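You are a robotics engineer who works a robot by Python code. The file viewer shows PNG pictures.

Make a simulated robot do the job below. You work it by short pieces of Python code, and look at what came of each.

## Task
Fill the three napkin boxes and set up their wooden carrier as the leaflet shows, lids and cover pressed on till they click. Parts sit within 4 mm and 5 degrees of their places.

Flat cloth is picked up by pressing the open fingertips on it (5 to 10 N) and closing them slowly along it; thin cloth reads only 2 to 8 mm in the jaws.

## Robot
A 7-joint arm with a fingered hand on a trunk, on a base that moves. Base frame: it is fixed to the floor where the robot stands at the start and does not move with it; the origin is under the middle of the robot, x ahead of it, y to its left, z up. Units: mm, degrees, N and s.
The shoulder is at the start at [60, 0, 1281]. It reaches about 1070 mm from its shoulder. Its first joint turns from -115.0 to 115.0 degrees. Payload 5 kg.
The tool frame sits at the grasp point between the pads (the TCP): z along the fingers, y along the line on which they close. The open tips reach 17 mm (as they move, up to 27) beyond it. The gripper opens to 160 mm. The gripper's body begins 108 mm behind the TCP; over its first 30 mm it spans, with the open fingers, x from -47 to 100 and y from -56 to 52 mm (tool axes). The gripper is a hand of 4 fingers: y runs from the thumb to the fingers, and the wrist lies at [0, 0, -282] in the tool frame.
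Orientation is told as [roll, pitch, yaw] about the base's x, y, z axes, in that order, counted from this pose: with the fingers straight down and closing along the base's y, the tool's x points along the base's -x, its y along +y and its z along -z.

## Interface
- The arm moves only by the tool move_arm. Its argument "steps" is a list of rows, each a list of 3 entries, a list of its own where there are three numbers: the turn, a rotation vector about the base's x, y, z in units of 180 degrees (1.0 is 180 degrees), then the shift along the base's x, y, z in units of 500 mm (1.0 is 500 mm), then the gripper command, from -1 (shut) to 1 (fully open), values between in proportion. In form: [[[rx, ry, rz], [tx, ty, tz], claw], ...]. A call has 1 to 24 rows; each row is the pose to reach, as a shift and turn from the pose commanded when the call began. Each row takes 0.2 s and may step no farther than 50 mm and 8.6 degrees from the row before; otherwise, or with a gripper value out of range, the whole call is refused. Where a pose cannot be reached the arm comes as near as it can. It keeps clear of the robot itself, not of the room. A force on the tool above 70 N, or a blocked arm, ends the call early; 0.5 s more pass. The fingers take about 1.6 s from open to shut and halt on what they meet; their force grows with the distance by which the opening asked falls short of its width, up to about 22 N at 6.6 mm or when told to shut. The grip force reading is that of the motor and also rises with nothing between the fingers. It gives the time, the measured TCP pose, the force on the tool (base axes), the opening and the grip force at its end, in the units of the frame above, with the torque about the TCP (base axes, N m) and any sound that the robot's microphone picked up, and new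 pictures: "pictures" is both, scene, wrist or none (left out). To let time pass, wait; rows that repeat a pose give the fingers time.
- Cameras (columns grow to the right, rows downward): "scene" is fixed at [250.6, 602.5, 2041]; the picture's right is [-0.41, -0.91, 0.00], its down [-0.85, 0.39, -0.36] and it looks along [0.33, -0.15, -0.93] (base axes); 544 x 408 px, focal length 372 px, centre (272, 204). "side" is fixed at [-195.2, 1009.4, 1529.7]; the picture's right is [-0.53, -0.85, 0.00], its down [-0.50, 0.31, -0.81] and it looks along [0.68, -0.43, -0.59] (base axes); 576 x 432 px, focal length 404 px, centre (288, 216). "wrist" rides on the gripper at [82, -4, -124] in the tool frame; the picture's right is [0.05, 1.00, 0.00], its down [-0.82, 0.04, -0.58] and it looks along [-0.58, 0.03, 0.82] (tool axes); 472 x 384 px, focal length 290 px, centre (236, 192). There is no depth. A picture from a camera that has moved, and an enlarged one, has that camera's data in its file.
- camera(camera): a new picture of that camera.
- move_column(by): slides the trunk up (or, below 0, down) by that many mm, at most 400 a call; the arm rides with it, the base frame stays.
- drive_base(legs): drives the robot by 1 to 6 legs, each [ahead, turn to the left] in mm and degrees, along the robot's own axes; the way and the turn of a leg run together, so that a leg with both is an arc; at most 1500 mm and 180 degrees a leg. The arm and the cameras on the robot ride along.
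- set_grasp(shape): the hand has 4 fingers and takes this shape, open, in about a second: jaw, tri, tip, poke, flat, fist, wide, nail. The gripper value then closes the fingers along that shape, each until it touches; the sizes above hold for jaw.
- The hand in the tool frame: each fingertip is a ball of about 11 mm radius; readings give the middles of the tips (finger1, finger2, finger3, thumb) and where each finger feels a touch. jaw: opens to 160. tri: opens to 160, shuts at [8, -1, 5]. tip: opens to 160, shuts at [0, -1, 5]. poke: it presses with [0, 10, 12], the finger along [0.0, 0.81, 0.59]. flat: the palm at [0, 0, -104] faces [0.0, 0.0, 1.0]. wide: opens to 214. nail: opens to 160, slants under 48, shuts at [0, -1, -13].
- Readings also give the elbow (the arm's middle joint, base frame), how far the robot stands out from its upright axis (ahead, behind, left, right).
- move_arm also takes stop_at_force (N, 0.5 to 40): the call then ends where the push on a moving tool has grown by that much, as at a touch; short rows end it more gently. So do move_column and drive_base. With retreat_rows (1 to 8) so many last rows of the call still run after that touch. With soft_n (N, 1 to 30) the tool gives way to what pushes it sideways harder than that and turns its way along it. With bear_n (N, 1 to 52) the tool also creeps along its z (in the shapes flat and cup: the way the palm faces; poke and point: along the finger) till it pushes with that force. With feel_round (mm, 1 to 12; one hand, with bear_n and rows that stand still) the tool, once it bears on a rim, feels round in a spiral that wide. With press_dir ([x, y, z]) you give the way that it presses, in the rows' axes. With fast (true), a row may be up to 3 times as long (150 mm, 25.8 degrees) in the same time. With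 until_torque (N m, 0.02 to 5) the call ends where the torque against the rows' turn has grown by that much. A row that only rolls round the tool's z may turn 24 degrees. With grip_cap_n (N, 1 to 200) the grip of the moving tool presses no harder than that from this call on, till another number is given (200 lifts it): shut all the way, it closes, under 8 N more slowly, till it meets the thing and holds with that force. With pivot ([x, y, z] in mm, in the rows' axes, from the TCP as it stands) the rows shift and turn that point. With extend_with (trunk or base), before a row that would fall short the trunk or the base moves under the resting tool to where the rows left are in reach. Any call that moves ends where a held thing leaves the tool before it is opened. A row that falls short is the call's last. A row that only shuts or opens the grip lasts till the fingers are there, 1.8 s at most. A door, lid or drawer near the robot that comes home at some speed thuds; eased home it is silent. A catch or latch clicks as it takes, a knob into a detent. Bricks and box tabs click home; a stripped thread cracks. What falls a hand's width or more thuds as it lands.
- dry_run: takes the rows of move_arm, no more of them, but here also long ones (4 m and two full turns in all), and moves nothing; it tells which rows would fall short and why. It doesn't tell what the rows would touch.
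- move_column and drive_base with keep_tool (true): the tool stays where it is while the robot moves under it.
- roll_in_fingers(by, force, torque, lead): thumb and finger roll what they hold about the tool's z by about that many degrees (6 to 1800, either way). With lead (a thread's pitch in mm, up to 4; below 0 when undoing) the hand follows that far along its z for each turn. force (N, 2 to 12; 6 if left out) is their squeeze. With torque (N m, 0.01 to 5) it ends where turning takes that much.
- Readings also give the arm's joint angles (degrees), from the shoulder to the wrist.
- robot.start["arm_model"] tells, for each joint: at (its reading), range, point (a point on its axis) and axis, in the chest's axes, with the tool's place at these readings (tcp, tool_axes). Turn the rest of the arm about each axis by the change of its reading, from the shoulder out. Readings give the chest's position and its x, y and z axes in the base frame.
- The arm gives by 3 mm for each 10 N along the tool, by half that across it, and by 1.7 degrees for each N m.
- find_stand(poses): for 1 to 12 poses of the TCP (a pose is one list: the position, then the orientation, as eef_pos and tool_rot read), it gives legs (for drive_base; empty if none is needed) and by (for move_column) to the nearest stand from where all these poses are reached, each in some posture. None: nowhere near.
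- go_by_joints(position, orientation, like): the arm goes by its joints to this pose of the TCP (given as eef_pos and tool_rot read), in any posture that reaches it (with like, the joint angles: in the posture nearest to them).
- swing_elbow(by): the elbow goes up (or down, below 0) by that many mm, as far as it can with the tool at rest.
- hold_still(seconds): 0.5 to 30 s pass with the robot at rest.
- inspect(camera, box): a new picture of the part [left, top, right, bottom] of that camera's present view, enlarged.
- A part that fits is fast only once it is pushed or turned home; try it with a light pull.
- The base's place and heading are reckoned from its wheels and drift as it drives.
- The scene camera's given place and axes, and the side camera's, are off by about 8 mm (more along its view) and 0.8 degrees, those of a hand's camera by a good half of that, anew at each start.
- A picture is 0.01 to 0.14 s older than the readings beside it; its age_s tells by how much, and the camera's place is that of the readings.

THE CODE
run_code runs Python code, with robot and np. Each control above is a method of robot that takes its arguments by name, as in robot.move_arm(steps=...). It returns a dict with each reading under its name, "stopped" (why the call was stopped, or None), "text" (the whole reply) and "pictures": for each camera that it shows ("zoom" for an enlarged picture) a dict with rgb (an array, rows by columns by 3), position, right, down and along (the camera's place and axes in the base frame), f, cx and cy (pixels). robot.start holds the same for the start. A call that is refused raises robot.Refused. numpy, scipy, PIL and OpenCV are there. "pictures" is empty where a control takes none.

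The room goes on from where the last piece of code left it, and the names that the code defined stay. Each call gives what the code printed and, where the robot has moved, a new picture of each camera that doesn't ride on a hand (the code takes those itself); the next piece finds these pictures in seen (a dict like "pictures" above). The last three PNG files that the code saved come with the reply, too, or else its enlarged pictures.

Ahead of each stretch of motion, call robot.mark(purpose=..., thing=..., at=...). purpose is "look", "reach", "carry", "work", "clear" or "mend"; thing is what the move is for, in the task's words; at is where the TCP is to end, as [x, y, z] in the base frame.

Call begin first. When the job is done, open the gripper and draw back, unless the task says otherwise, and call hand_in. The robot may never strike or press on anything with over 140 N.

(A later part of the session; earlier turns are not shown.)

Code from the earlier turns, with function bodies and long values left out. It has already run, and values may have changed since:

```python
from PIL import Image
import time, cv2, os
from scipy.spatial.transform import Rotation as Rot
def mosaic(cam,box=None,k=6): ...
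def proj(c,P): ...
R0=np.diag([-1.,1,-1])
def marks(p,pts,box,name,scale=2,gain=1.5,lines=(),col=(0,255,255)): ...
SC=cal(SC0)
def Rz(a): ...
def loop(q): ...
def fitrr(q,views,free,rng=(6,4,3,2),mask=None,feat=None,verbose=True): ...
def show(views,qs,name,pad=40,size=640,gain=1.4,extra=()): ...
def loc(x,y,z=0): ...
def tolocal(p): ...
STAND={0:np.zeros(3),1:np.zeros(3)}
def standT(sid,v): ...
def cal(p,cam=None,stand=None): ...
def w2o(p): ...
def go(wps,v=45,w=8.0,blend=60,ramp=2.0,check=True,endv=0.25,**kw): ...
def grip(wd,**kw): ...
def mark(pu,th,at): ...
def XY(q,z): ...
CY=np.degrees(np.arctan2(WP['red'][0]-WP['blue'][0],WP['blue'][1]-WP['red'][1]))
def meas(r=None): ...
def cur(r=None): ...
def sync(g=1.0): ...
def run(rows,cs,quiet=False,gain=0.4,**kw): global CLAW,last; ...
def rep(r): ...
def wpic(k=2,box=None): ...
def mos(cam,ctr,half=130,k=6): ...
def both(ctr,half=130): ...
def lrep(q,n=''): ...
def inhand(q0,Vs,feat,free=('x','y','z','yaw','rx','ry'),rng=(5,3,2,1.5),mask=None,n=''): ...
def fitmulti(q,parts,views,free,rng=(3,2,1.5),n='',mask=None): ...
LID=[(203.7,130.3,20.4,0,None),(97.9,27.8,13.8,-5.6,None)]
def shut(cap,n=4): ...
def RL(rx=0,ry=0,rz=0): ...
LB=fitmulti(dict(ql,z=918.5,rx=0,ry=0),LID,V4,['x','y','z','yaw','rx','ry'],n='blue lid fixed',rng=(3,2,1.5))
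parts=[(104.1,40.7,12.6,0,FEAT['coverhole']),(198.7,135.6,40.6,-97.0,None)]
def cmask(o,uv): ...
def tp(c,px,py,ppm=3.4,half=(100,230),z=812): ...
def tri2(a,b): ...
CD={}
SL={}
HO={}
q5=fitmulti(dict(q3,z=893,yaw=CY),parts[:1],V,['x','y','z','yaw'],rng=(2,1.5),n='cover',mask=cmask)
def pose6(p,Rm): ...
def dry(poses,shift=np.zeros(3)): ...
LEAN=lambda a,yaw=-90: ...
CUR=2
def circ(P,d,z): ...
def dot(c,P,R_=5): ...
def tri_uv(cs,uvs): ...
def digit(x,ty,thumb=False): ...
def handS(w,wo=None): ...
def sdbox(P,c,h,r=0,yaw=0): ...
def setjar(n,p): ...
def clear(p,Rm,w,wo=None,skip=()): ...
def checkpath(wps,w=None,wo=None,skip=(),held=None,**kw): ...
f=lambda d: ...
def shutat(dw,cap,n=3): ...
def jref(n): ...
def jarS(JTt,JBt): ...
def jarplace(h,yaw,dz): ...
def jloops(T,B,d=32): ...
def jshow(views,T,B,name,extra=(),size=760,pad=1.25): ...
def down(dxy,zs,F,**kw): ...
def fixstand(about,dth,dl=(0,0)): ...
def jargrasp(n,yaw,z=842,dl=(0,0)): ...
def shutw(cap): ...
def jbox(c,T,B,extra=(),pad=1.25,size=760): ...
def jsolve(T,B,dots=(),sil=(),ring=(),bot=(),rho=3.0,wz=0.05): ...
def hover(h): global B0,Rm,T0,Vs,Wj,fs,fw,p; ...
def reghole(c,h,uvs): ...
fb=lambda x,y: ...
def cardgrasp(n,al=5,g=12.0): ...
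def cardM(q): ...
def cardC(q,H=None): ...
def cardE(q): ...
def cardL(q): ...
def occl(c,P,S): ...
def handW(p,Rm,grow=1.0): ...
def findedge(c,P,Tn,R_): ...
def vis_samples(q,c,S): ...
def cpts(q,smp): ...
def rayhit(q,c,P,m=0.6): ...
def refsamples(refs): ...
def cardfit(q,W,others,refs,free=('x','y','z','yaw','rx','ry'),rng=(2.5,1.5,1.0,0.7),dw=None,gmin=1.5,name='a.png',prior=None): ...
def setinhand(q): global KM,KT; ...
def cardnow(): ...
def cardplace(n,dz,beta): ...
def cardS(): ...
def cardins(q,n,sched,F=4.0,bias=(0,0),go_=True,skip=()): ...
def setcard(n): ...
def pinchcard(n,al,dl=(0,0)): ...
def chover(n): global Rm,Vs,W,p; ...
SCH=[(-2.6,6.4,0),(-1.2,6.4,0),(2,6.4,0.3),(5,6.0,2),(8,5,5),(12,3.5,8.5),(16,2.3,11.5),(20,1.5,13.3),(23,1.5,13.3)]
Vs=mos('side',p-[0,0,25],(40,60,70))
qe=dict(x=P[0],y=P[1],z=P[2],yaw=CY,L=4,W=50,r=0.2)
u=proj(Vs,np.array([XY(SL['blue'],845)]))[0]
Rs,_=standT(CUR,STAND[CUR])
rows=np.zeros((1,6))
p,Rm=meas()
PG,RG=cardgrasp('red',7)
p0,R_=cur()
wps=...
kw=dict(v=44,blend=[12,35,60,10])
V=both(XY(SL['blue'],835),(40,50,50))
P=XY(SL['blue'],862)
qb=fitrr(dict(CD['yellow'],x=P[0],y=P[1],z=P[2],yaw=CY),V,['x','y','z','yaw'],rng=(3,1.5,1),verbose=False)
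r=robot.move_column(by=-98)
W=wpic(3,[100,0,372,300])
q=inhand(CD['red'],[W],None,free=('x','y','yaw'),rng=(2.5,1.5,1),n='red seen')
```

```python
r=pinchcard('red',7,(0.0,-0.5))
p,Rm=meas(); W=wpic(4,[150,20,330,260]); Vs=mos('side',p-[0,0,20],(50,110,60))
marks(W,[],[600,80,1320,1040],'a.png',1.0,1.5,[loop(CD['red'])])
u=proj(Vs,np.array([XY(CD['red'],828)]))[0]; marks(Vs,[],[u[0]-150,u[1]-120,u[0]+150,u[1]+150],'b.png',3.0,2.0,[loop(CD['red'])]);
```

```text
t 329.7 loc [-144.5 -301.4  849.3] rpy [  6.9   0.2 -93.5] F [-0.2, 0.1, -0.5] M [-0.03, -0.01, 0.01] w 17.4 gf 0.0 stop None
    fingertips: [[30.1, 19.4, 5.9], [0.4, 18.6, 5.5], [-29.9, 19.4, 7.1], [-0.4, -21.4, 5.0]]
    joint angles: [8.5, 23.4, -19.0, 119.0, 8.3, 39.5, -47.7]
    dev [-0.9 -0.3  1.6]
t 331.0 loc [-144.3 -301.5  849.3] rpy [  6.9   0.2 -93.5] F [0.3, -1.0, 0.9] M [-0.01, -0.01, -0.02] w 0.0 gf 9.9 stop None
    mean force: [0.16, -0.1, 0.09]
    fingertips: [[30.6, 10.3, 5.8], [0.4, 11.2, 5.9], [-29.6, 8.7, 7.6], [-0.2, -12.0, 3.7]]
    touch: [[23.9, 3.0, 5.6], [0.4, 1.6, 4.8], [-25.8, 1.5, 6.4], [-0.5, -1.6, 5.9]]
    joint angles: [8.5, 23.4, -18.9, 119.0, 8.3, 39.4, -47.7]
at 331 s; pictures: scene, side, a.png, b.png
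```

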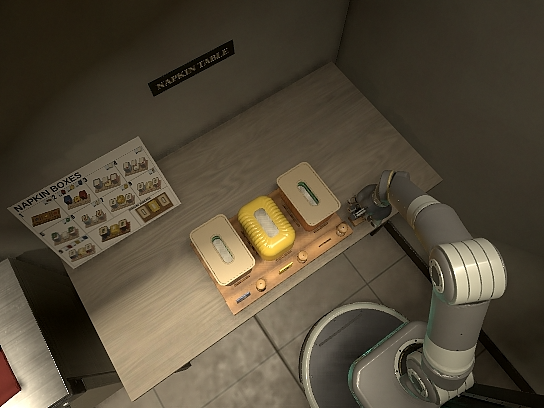

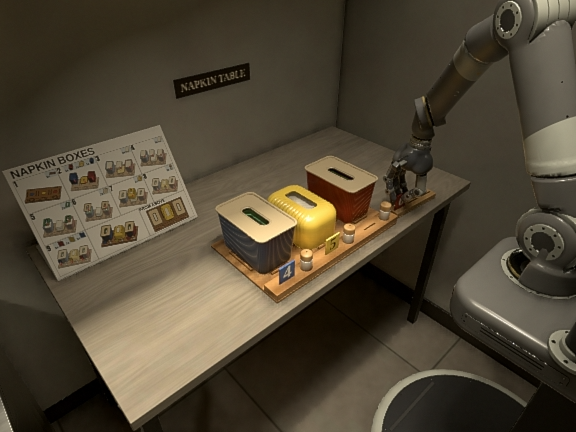

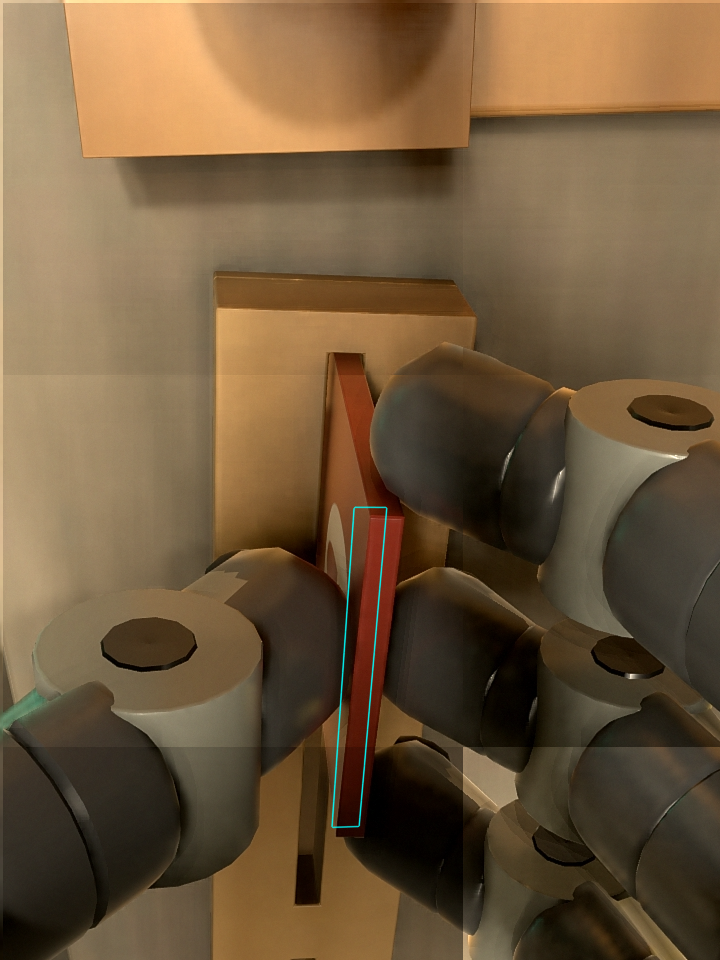

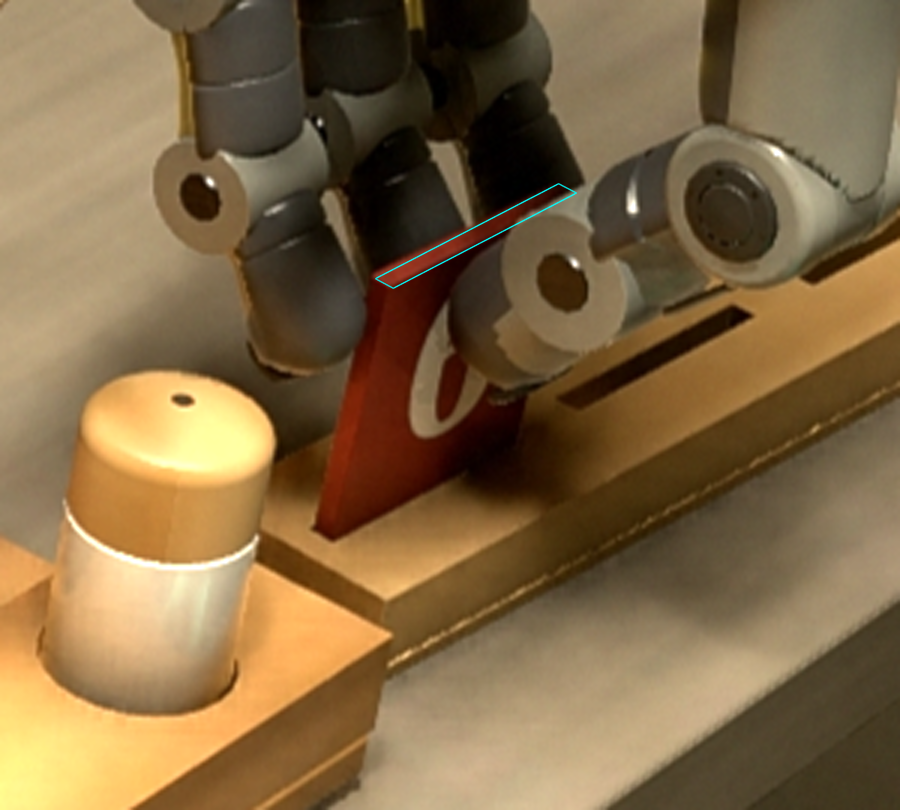

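```python
Rh=Rz(CY)@Rot.from_euler('xyz',[12.7,0.2,-90.3],degrees=True).as_matrix()@R0.T
KM=Rh.T@cardM(dict(yaw=CY-2.2,rx=0.4,ry=-6.4)); KT=np.array([0.3,0.2,-5.6])
PH,RH=cardplace('red',4.5,6.7); print(tolocal(PH),Rot.from_matrix(Rz(-CY)@RH@R0).as_euler('xyz',degrees=True).round(1))
p0,R_=cur()
wps=[(p0+[0,0,30],None,None),(p0+[0,0,95]+Rz(CY)@[-10,5,0],None,None),(loc(-172,-150,950),RH,None),(PH+[0,0,35]+Rz(CY)@[-6,0,0],RH,None),(PH,RH,None)]
kw=dict(v=36,blend=[5,30,30,15,10],ramp=2.5)
checkpath(wps,w=1,wo=-2,skip=['cardred'],held=cardS(),**kw)
mark('carry','red card',XY(SL['red'],857))
r=go(wps,**kw)
q,dw=chover('red')
```

```text
[-156.90944397 -138.8477464   880.62135786] [ 13.   -0.2 -88.1]
11 [(30.1, 'redlid', 30.4, 'rail'), (31.3, 'redlid', 31.0, 'rail'), (36.8, 'redlid', 49.1, 'rail'), (40.2, 'redlid', 35.2, 'jarC'), (37.8, 'redlid', 18.4, 'jarC'), (42.8, 'redlid', 20.1, 'jarC'), (47.5, 'redlid', 21.8, 'jarC'), (39.8, 'redlid', 23.9, 'jarC'), (20.7, 'redlid', 26.3, 'jarC'), (12.3, 'redlid', 12.6, 'rail'), (8.9, 'redlid', 4.1, 'rail')]
t 333.7 loc [-156.1 -138.   881.4] rpy [ 12.4   0.  -88.2] F [0.3, 0.0, 0.4] M [0.0, -0.01, 0.01] w 0.0 gf 9.9 stop None
    fingertips: [[29.9, 8.6, 5.8], [0.4, 11.2, 5.9], [-30.2, 7.9, 6.7], [-0.2, -12.0, 3.7]]
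    touch: [[24.4, 3.7, 6.2], [0.9, 2.0, 4.8], [-25.5, 1.4, 5.6], [-1.3, -2.0, 5.4]]
    joint angles: [-6.9, 10.0, -13.0, 132.5, 1.5, 29.8, -23.3]
    dev [0.8 0.8 0.8]
card top [-156.27 -138.35  886.28] yaw -1.07 rx 0.19 ry -6.40 H 67.4 | dw [-0.31  0.07 -2.43] n [86, 101] 42 med 0.08 in 0.82
  foot L [-148.3  -113.27  819.38] R [-149.21 -163.27  819.22]
card top [-156.23 -138.53  886.24] yaw -1.03 rx 0.45 ry -6.37 H 67.4 | dw [-0.32  0.12 -2.31] n [86, 99] 42 med 0.07 in 0.89
  foot L [-148.32 -113.15  819.45] R [-149.17 -163.14  819.06]
slot [-149.82 -138.56  812.1 ]
expected local [-157.1 -137.8  886.9] yaw -0.09 tilt 0.2 -6.1
at 334 s; pictures: scene, side, a.png, b.png
```

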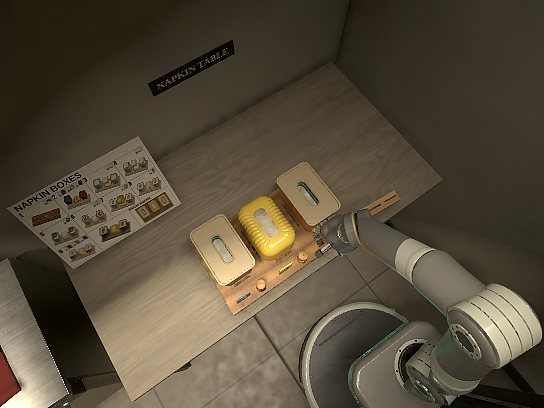

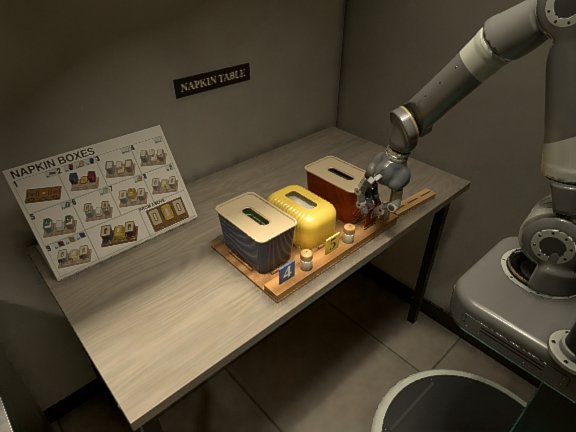

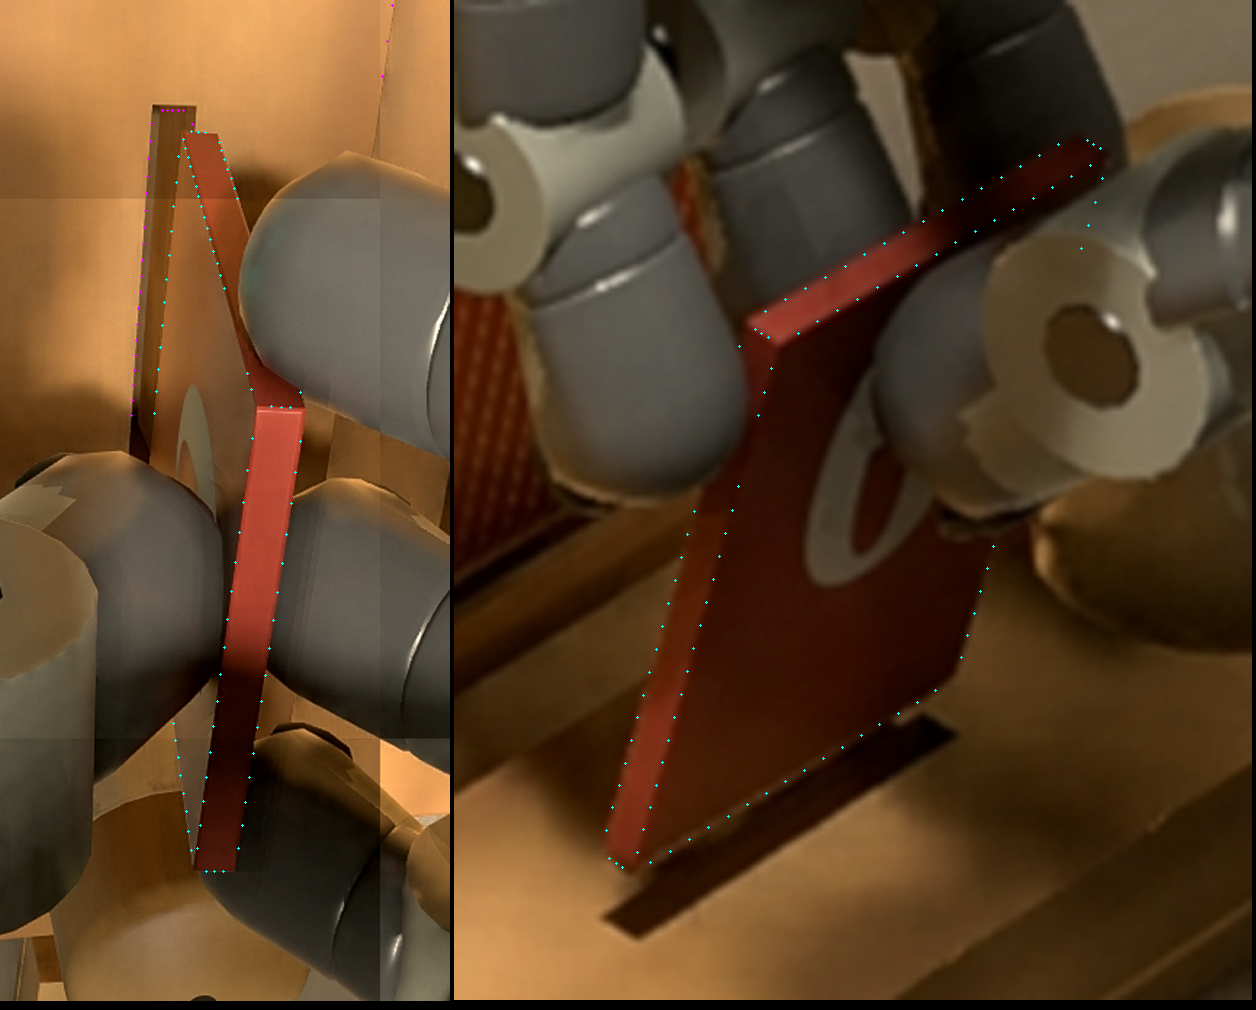

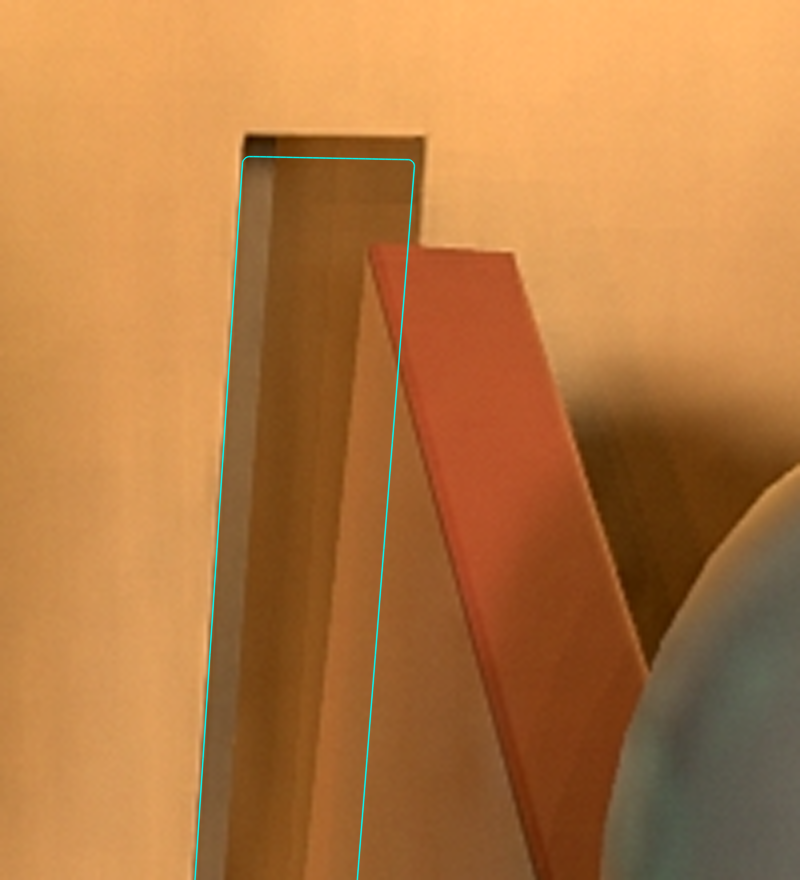

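```python
SCH=[(-3.2,6.4,0),(-1.3,6.4,0),(2,6.4,0.6),(5,5.8,2.6),(8,4.6,5.8),(12,2.9,9.5),(16,1.5,12.7),(20,0.3,14.7),(23,0.3,14.7)]
mark('work','red card',XY(SL['red'],857))
r=cardins(q,'red',SCH,bias=(0.25,0.25),skip=['cardred'])
p,Rm=meas(); W=wpic(4,[150,20,330,260]); Vs=mos('side',p-[0,0,25],(40,60,70))
marks(W,[],[600,80,1320,1040],'a.png',1.0,1.4,[loop(SL['red'])])
P=XY(SL['red'],862); qe=dict(x=P[0],y=P[1],z=P[2],yaw=CY,L=4,W=50,r=0.2)
u=proj(Vs,np.array([XY(SL['red'],845)]))[0]; marks(Vs,[],[u[0]-140,u[1]-140,u[0]+140,u[1]+120],'b.png',3.4,1.7,[loop(qe)]);
```

```text
[[-1.2, -0.0, -1.4, -0.4, -0.1, 1.0], [-1.2, -0.0, -3.3, -0.4, -0.1, 1.0], [-1.1, -0.0, -6.6, -0.3, -0.7, 1.0], [-0.6, 0.1, -9.5, -0.1, -2.1, 1.0], [0.4, 0.3, -12.5, 0.2, -4.1, 1.0], [1.8, 0.5, -16.5, 0.5, -6.0, 1.0], [2.9, 0.7, -20.5, 0.8, -7.8, 1.0], [3.8, 0.8, -24.5, 0.9, -8.6, 0.9], [3.8, 0.8, -27.5, 0.9, -8.6, 0.9]]
[(8.0, 'redlid'), (7.4, 'redlid'), (7.3, 'redlid'), (7.3, 'redlid'), (7.7, 'redlid'), (7.8, 'redlid'), (8.0, 'redlid'), (7.7, 'redlid'), (7.7, 'redlid')]
t 336.2 loc [-154.5 -137.7  857. ] rpy [ 21.4  -0.9 -87.3] F [-1.1, 0.0, 2.1] M [-0.03, 0.06, 0.0] w 0.0 gf 9.9 stop stopped in row 9: the force on the tool changed by as much as was asked; the commanded pose now lies on the row's line, as far along as the tool got
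    fingertips: [[29.9, 8.6, 5.8], [0.4, 11.2, 5.9], [-30.2, 7.9, 6.7], [0.6, -11.1, 2.7]]
    touch: [[24.2, 4.0, 5.2], [0.2, 3.1, 2.7], [-25.5, 2.5, 4.4], [0.3, -2.6, 6.9]]
    joint angles: [1.6, 10.6, -4.5, 139.9, 18.6, 10.3, -32.1]
    dev [-1.3  0.8 -0.3]
at 336 s; pictures: scene, side, a.png, b.png
```

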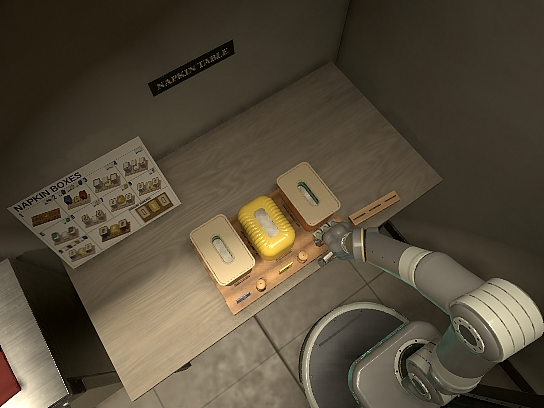

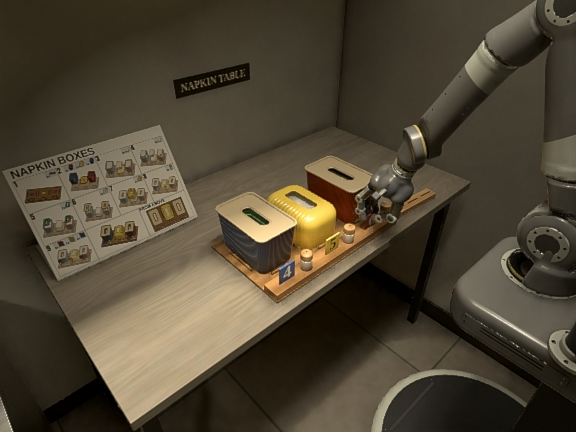

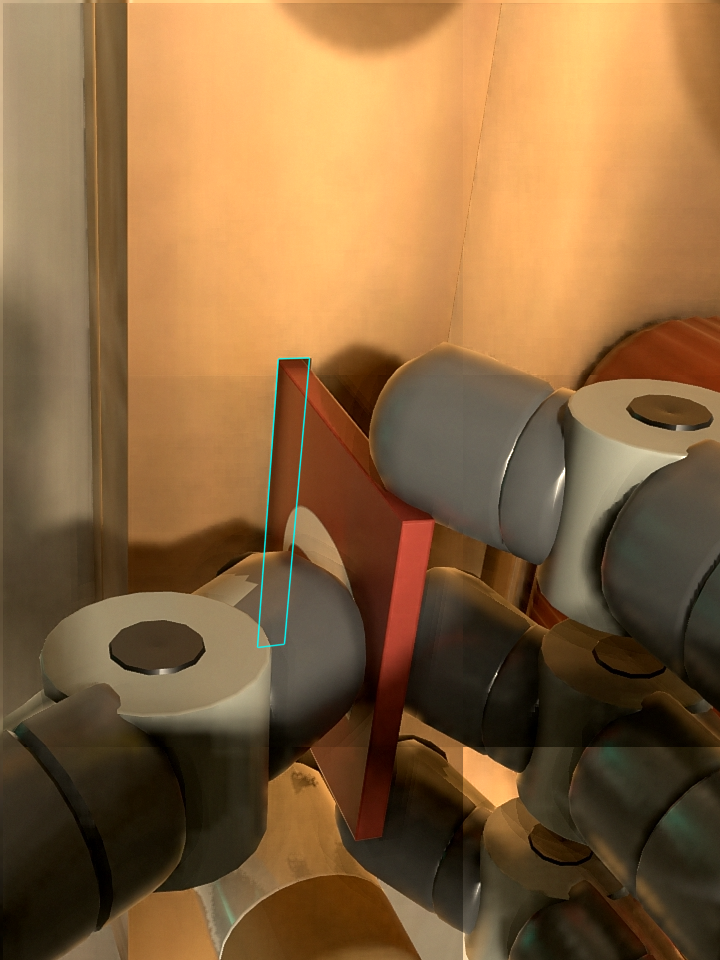

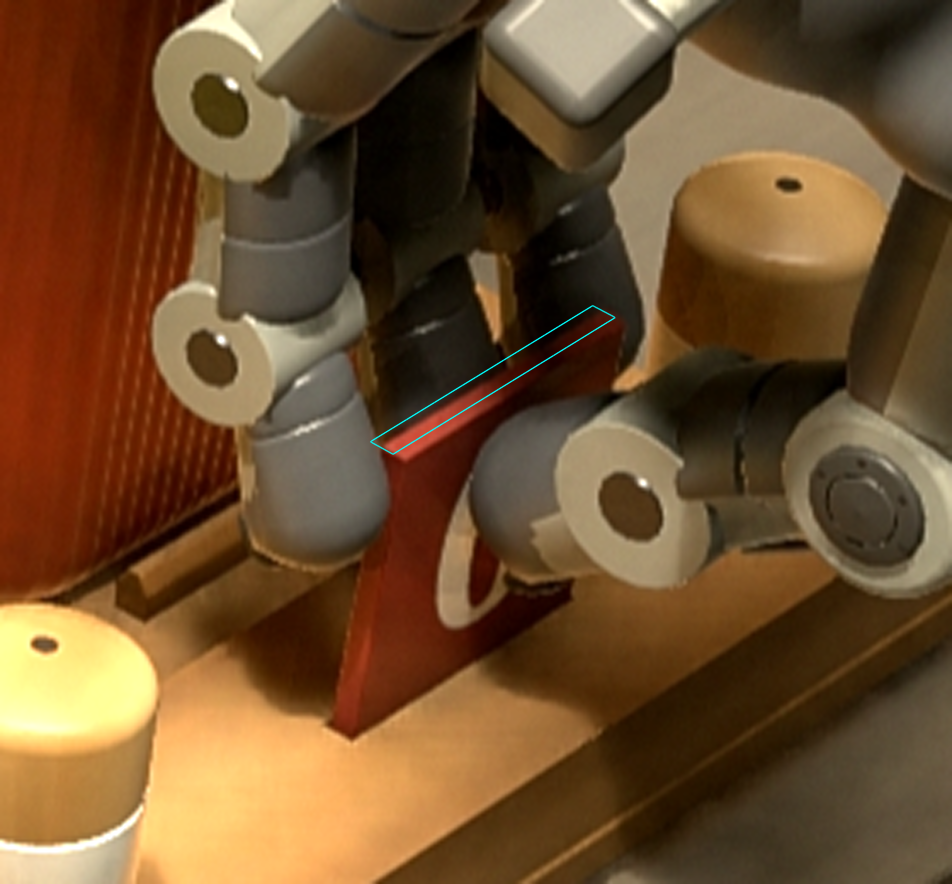

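```python
Rs,_=standT(CUR,STAND[CUR]); rows=np.zeros((1,6)); rows[0,:3]=Rs.T@Rz(CY)@np.array([1.8,0,0.3])
r=run(rows,[-1],quiet=True)
END=loc(-250,-290,1030)
mark('clear','red card',END)
r=grip(14)
setcard('red'); p0,R_=cur()
wps=[(p0+[0,0,40]+Rz(CY)@[-2,0,0],None,14),(loc(-185,-160,965),LEAN(13),30),(END,LEAN(3),160)]
kw=dict(v=40,blend=[12,30,10])
checkpath(wps,**kw)
r=go(wps,**kw)
V=both(loc(-30,0,850),(170,270,75))
FIN={}
for n in SL:
    P=XY(SL[n],862); qq=fitrr(dict(CD['yellow'],x=P[0],y=P[1],z=P[2],yaw=CY),V,['x','y','z','yaw'],rng=(3,1.5,1),verbose=False); lrep(qq,n+' card top'); FIN[n]=qq; print('   slot',tolocal(XY(SL[n],812)).round(1))
for h in HO:
    T=tri_uv(V,[dot(c,XY(HO[h],864.4),4) for c in V]); print(h,'jar top',tolocal(T).round(1),'hole',tolocal(XY(HO[h],812)).round(1))
for n,y in (('blue',165.6),('red',-165.7)):
    P=loc(0.5,y,919); qq=fitmulti(dict(LB,x=P[0],y=P[1],z=919,yaw=CY),LID,V,['x','y','z','yaw','rx','ry'],rng=(2,1.5),n=n+' lid')
qq=fitmulti(q5,parts[:1],V,['x','y','z','yaw'],rng=(2,1.5),n='cover')
for c,nm in zip(V,('a.png','b.png')):
    uv=proj(c,np.array([loc(x,y,z) for x in(-185,125) for y in(-255,255) for z in(785,925)])); b=np.r_[uv.min(0),uv.max(0)]
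    marks(c,[],b,nm,1300/(b[2]-b[0]),1.25)
```

```text
t 337.9 loc [-151.5 -137.5  856.1] rpy [ 21.3  -0.9 -87.5] F [0.5, -0.1, -1.1] M [-0.04, 0.01, -0.02] w 13.8 gf 0.0 stop None
    mean force: [-0.74, -0.32, 0.66]
    fingertips: [[29.8, 17.3, 6.3], [-0.1, 16.8, 7.5], [-29.6, 16.9, 6.4], [0.2, -18.8, 4.1]]
    joint angles: [1.5, 10.8, -4.5, 139.6, 18.6, 10.3, -32.0]
    dev [ 0.1  0.7 -1.2]
9 [(4.1, 'cardred'), (11.6, 'redlid'), (36.1, 'redlid'), (50.3, 'redlid'), (65.1, 'redlid'), (80.4, 'redlid'), (98.1, 'redlid'), (112.3, 'redlid'), (118.7, 'redlid')]
t 340.2 loc [-250.5 -290.1 1030.2] rpy [  2.9   0.  -89.9] F [-0.6, 0.6, 0.9] M [0.04, 0.0, 0.02] w 159.0 gf 0.2 stop None
    fingertips: [[29.9, 89.6, 6.0], [0.3, 91.5, 6.2], [-30.3, 91.6, 5.7], [-0.6, -92.0, 4.3]]
    joint angles: [4.2, -4.7, -24.1, 121.6, -20.0, 70.6, -48.2]
    dev [-0.5 -0.1  0.2]
blue card top local [-149.7  190.5  862.1] yaw -0.03 tilt 0 0
   slot [-150.   190.9  812. ]
yellow card top local [-149.4   25.6  861.9] yaw 0.08 tilt 0 0
   slot [-149.9   26.2  812. ]
red card top local [-148.  -138.9  861.8] yaw -0.03 tilt 0 0
   slot [-149.8 -138.6  812. ]
h1 jar top [-149.2  122.9  864.2] hole [-150.   123.1  812. ]
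h2 jar top [-150.2  -41.4  864.2] hole [-149.9  -41.7  812. ]
h3 jar top [-149.6 -206.7  864.3] hole [-149.9 -206.4  812. ]
blue lid (med 0.21 in 0.87) local [5.000e-01 1.654e+02 9.182e+02] yaw 0.03 tilt -0.3 -0.6
red lid (med 0.18 in 0.82) local [   1.1 -166.6  917.9] yaw 0.26 tilt -1.1 -0.2
cover (med 0.12 in 0.78) local [-2.000e-01  8.000e-01  8.932e+02] yaw -0.18 tilt 0 0
at 340 s; pictures: scene, side, a.png, b.png
```

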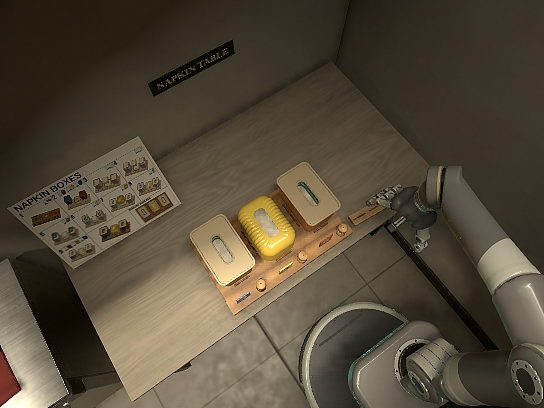

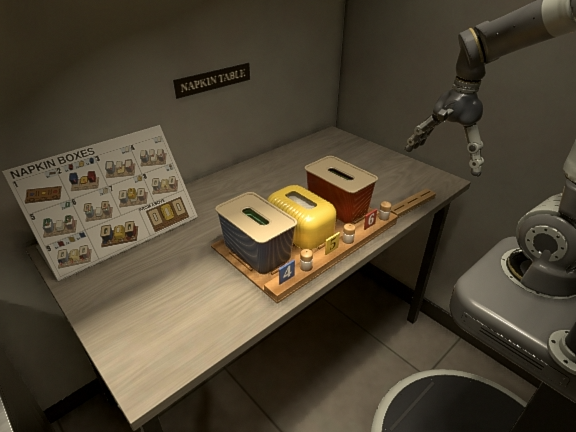

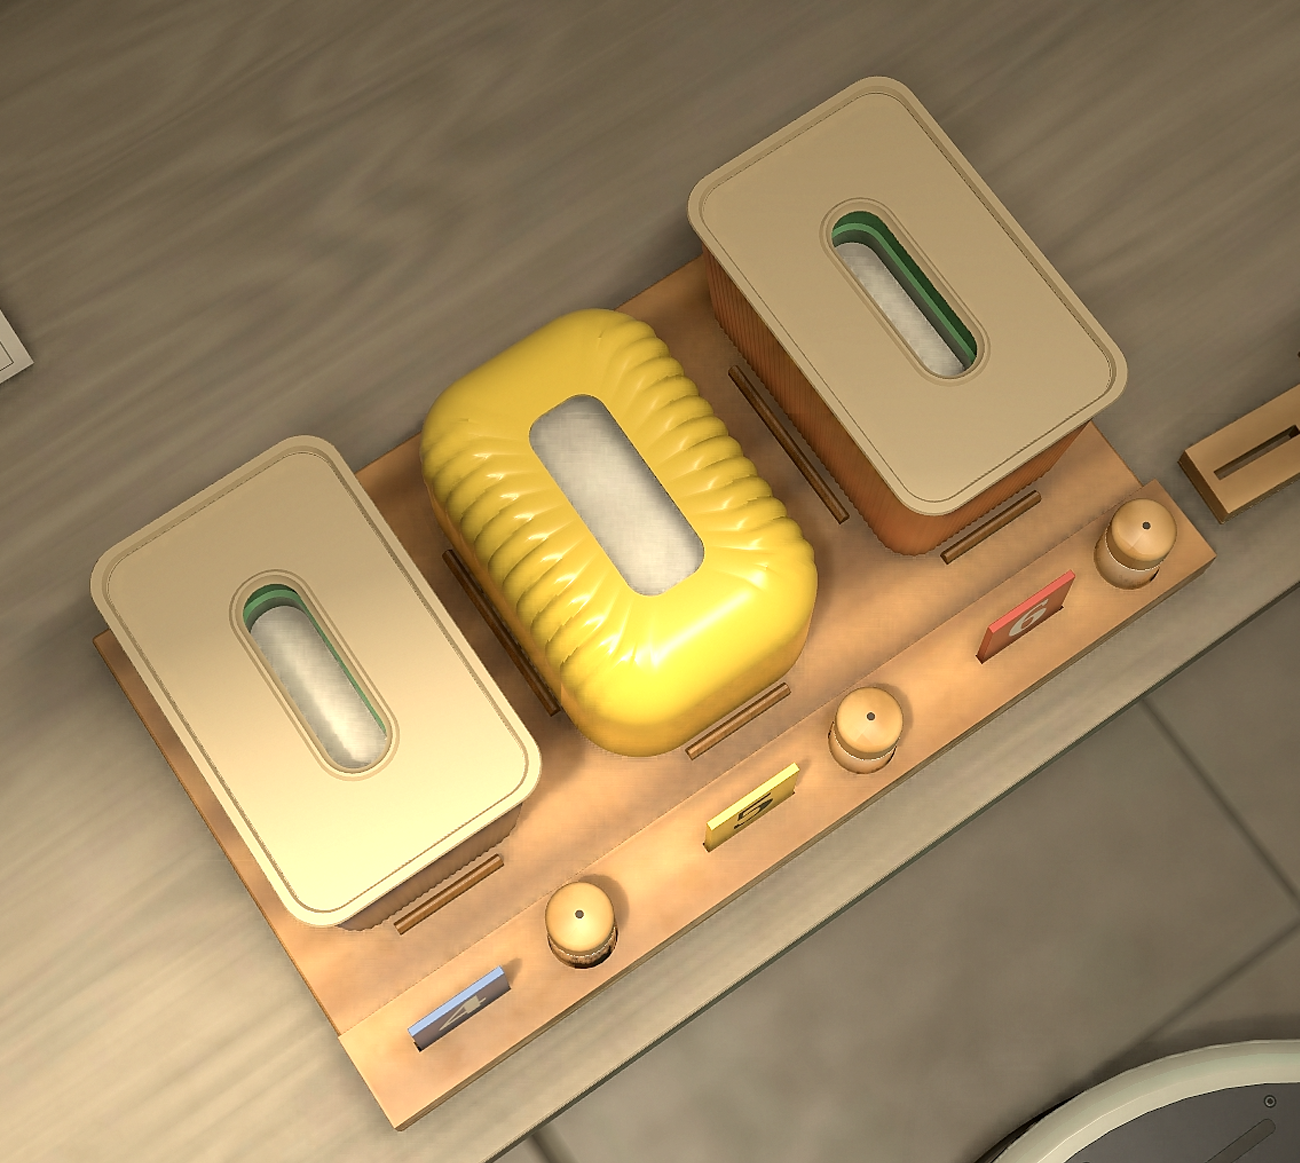

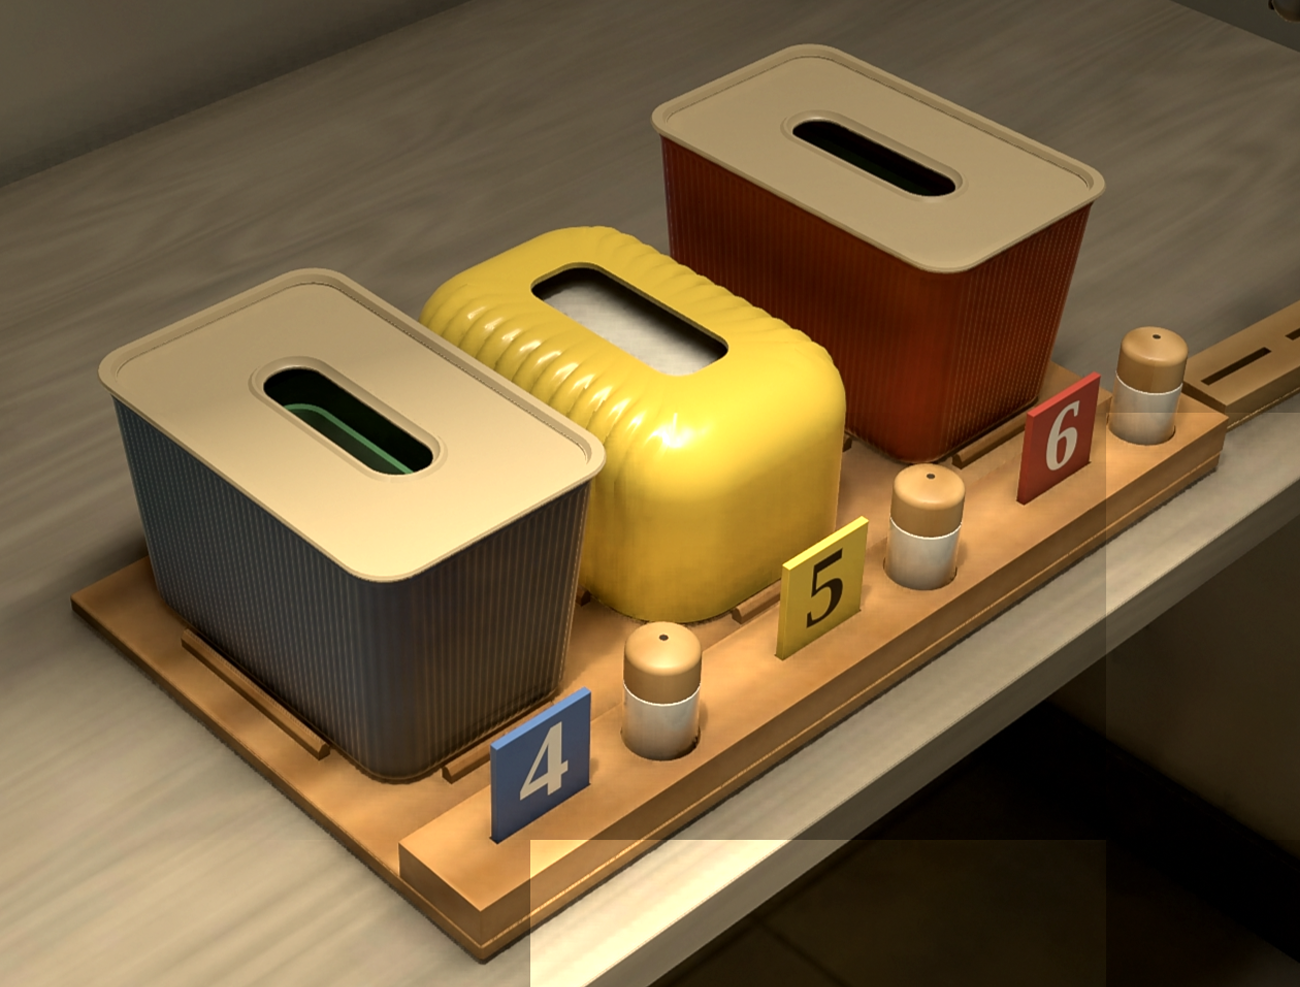

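```python
far=lambda vi,o,uv: np.ones(len(o),bool) if vi==0 else ((o[:,2]>0.3)|(o[:,3]<-0.3))
for n,y in (('blue',165.6),('red',-165.7)):
    P=loc(0.5,y,919); qq=fitrr(dict(LB,x=P[0],y=P[1],z=919,yaw=CY,rx=0,ry=0),V,['x','y','z','yaw','rx','ry'],rng=(1.2,1),mask=far,verbose=False); lrep(qq,n+' lid')
sc=cal(mosaic('scene',None,2))
a=cv2.resize(np.asarray(SC['rgb']).astype(np.uint8),(1088,816),interpolation=cv2.INTER_AREA)
b=np.asarray(sc['rgb']).astype(np.uint8)
Image.fromarray(np.clip(np.hstack([a[100:816,0:940],b[100:816,0:940]])*1.3,0,255).astype(np.uint8)).save('a.png')
```

```text
blue lid local [6.000e-01 1.654e+02 9.187e+02] yaw 0.06 tilt -0.1 -0.2
red lid local [ 8.000e-01 -1.663e+02  9.189e+02] yaw 0.23 tilt -0.4 -0.3
at 340 s; pictures: a.png
```

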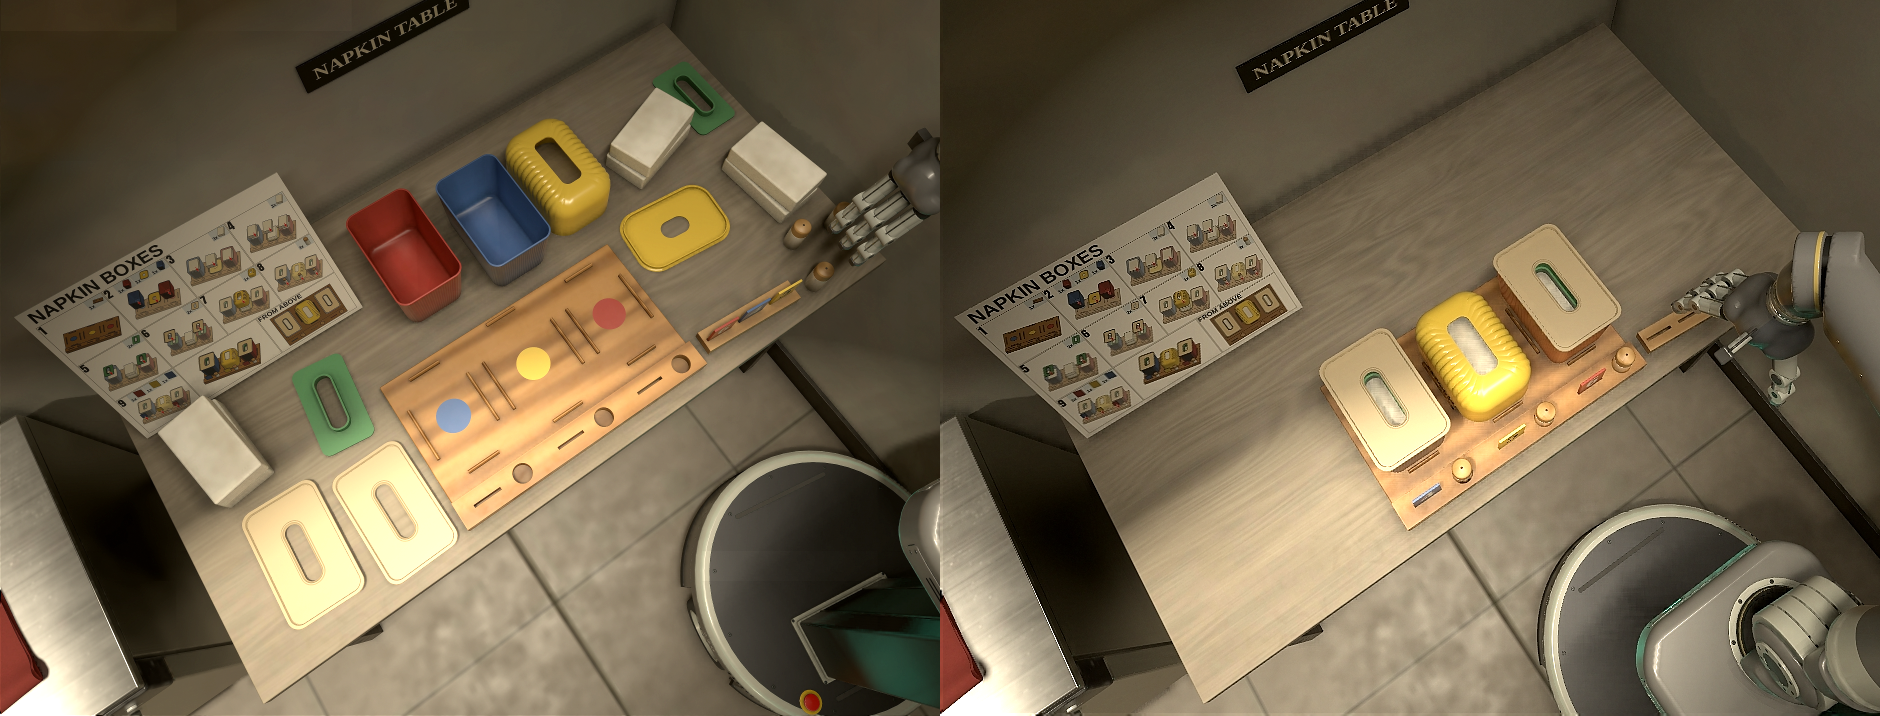

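Request:
hand_in()

```text
Handed in.
```

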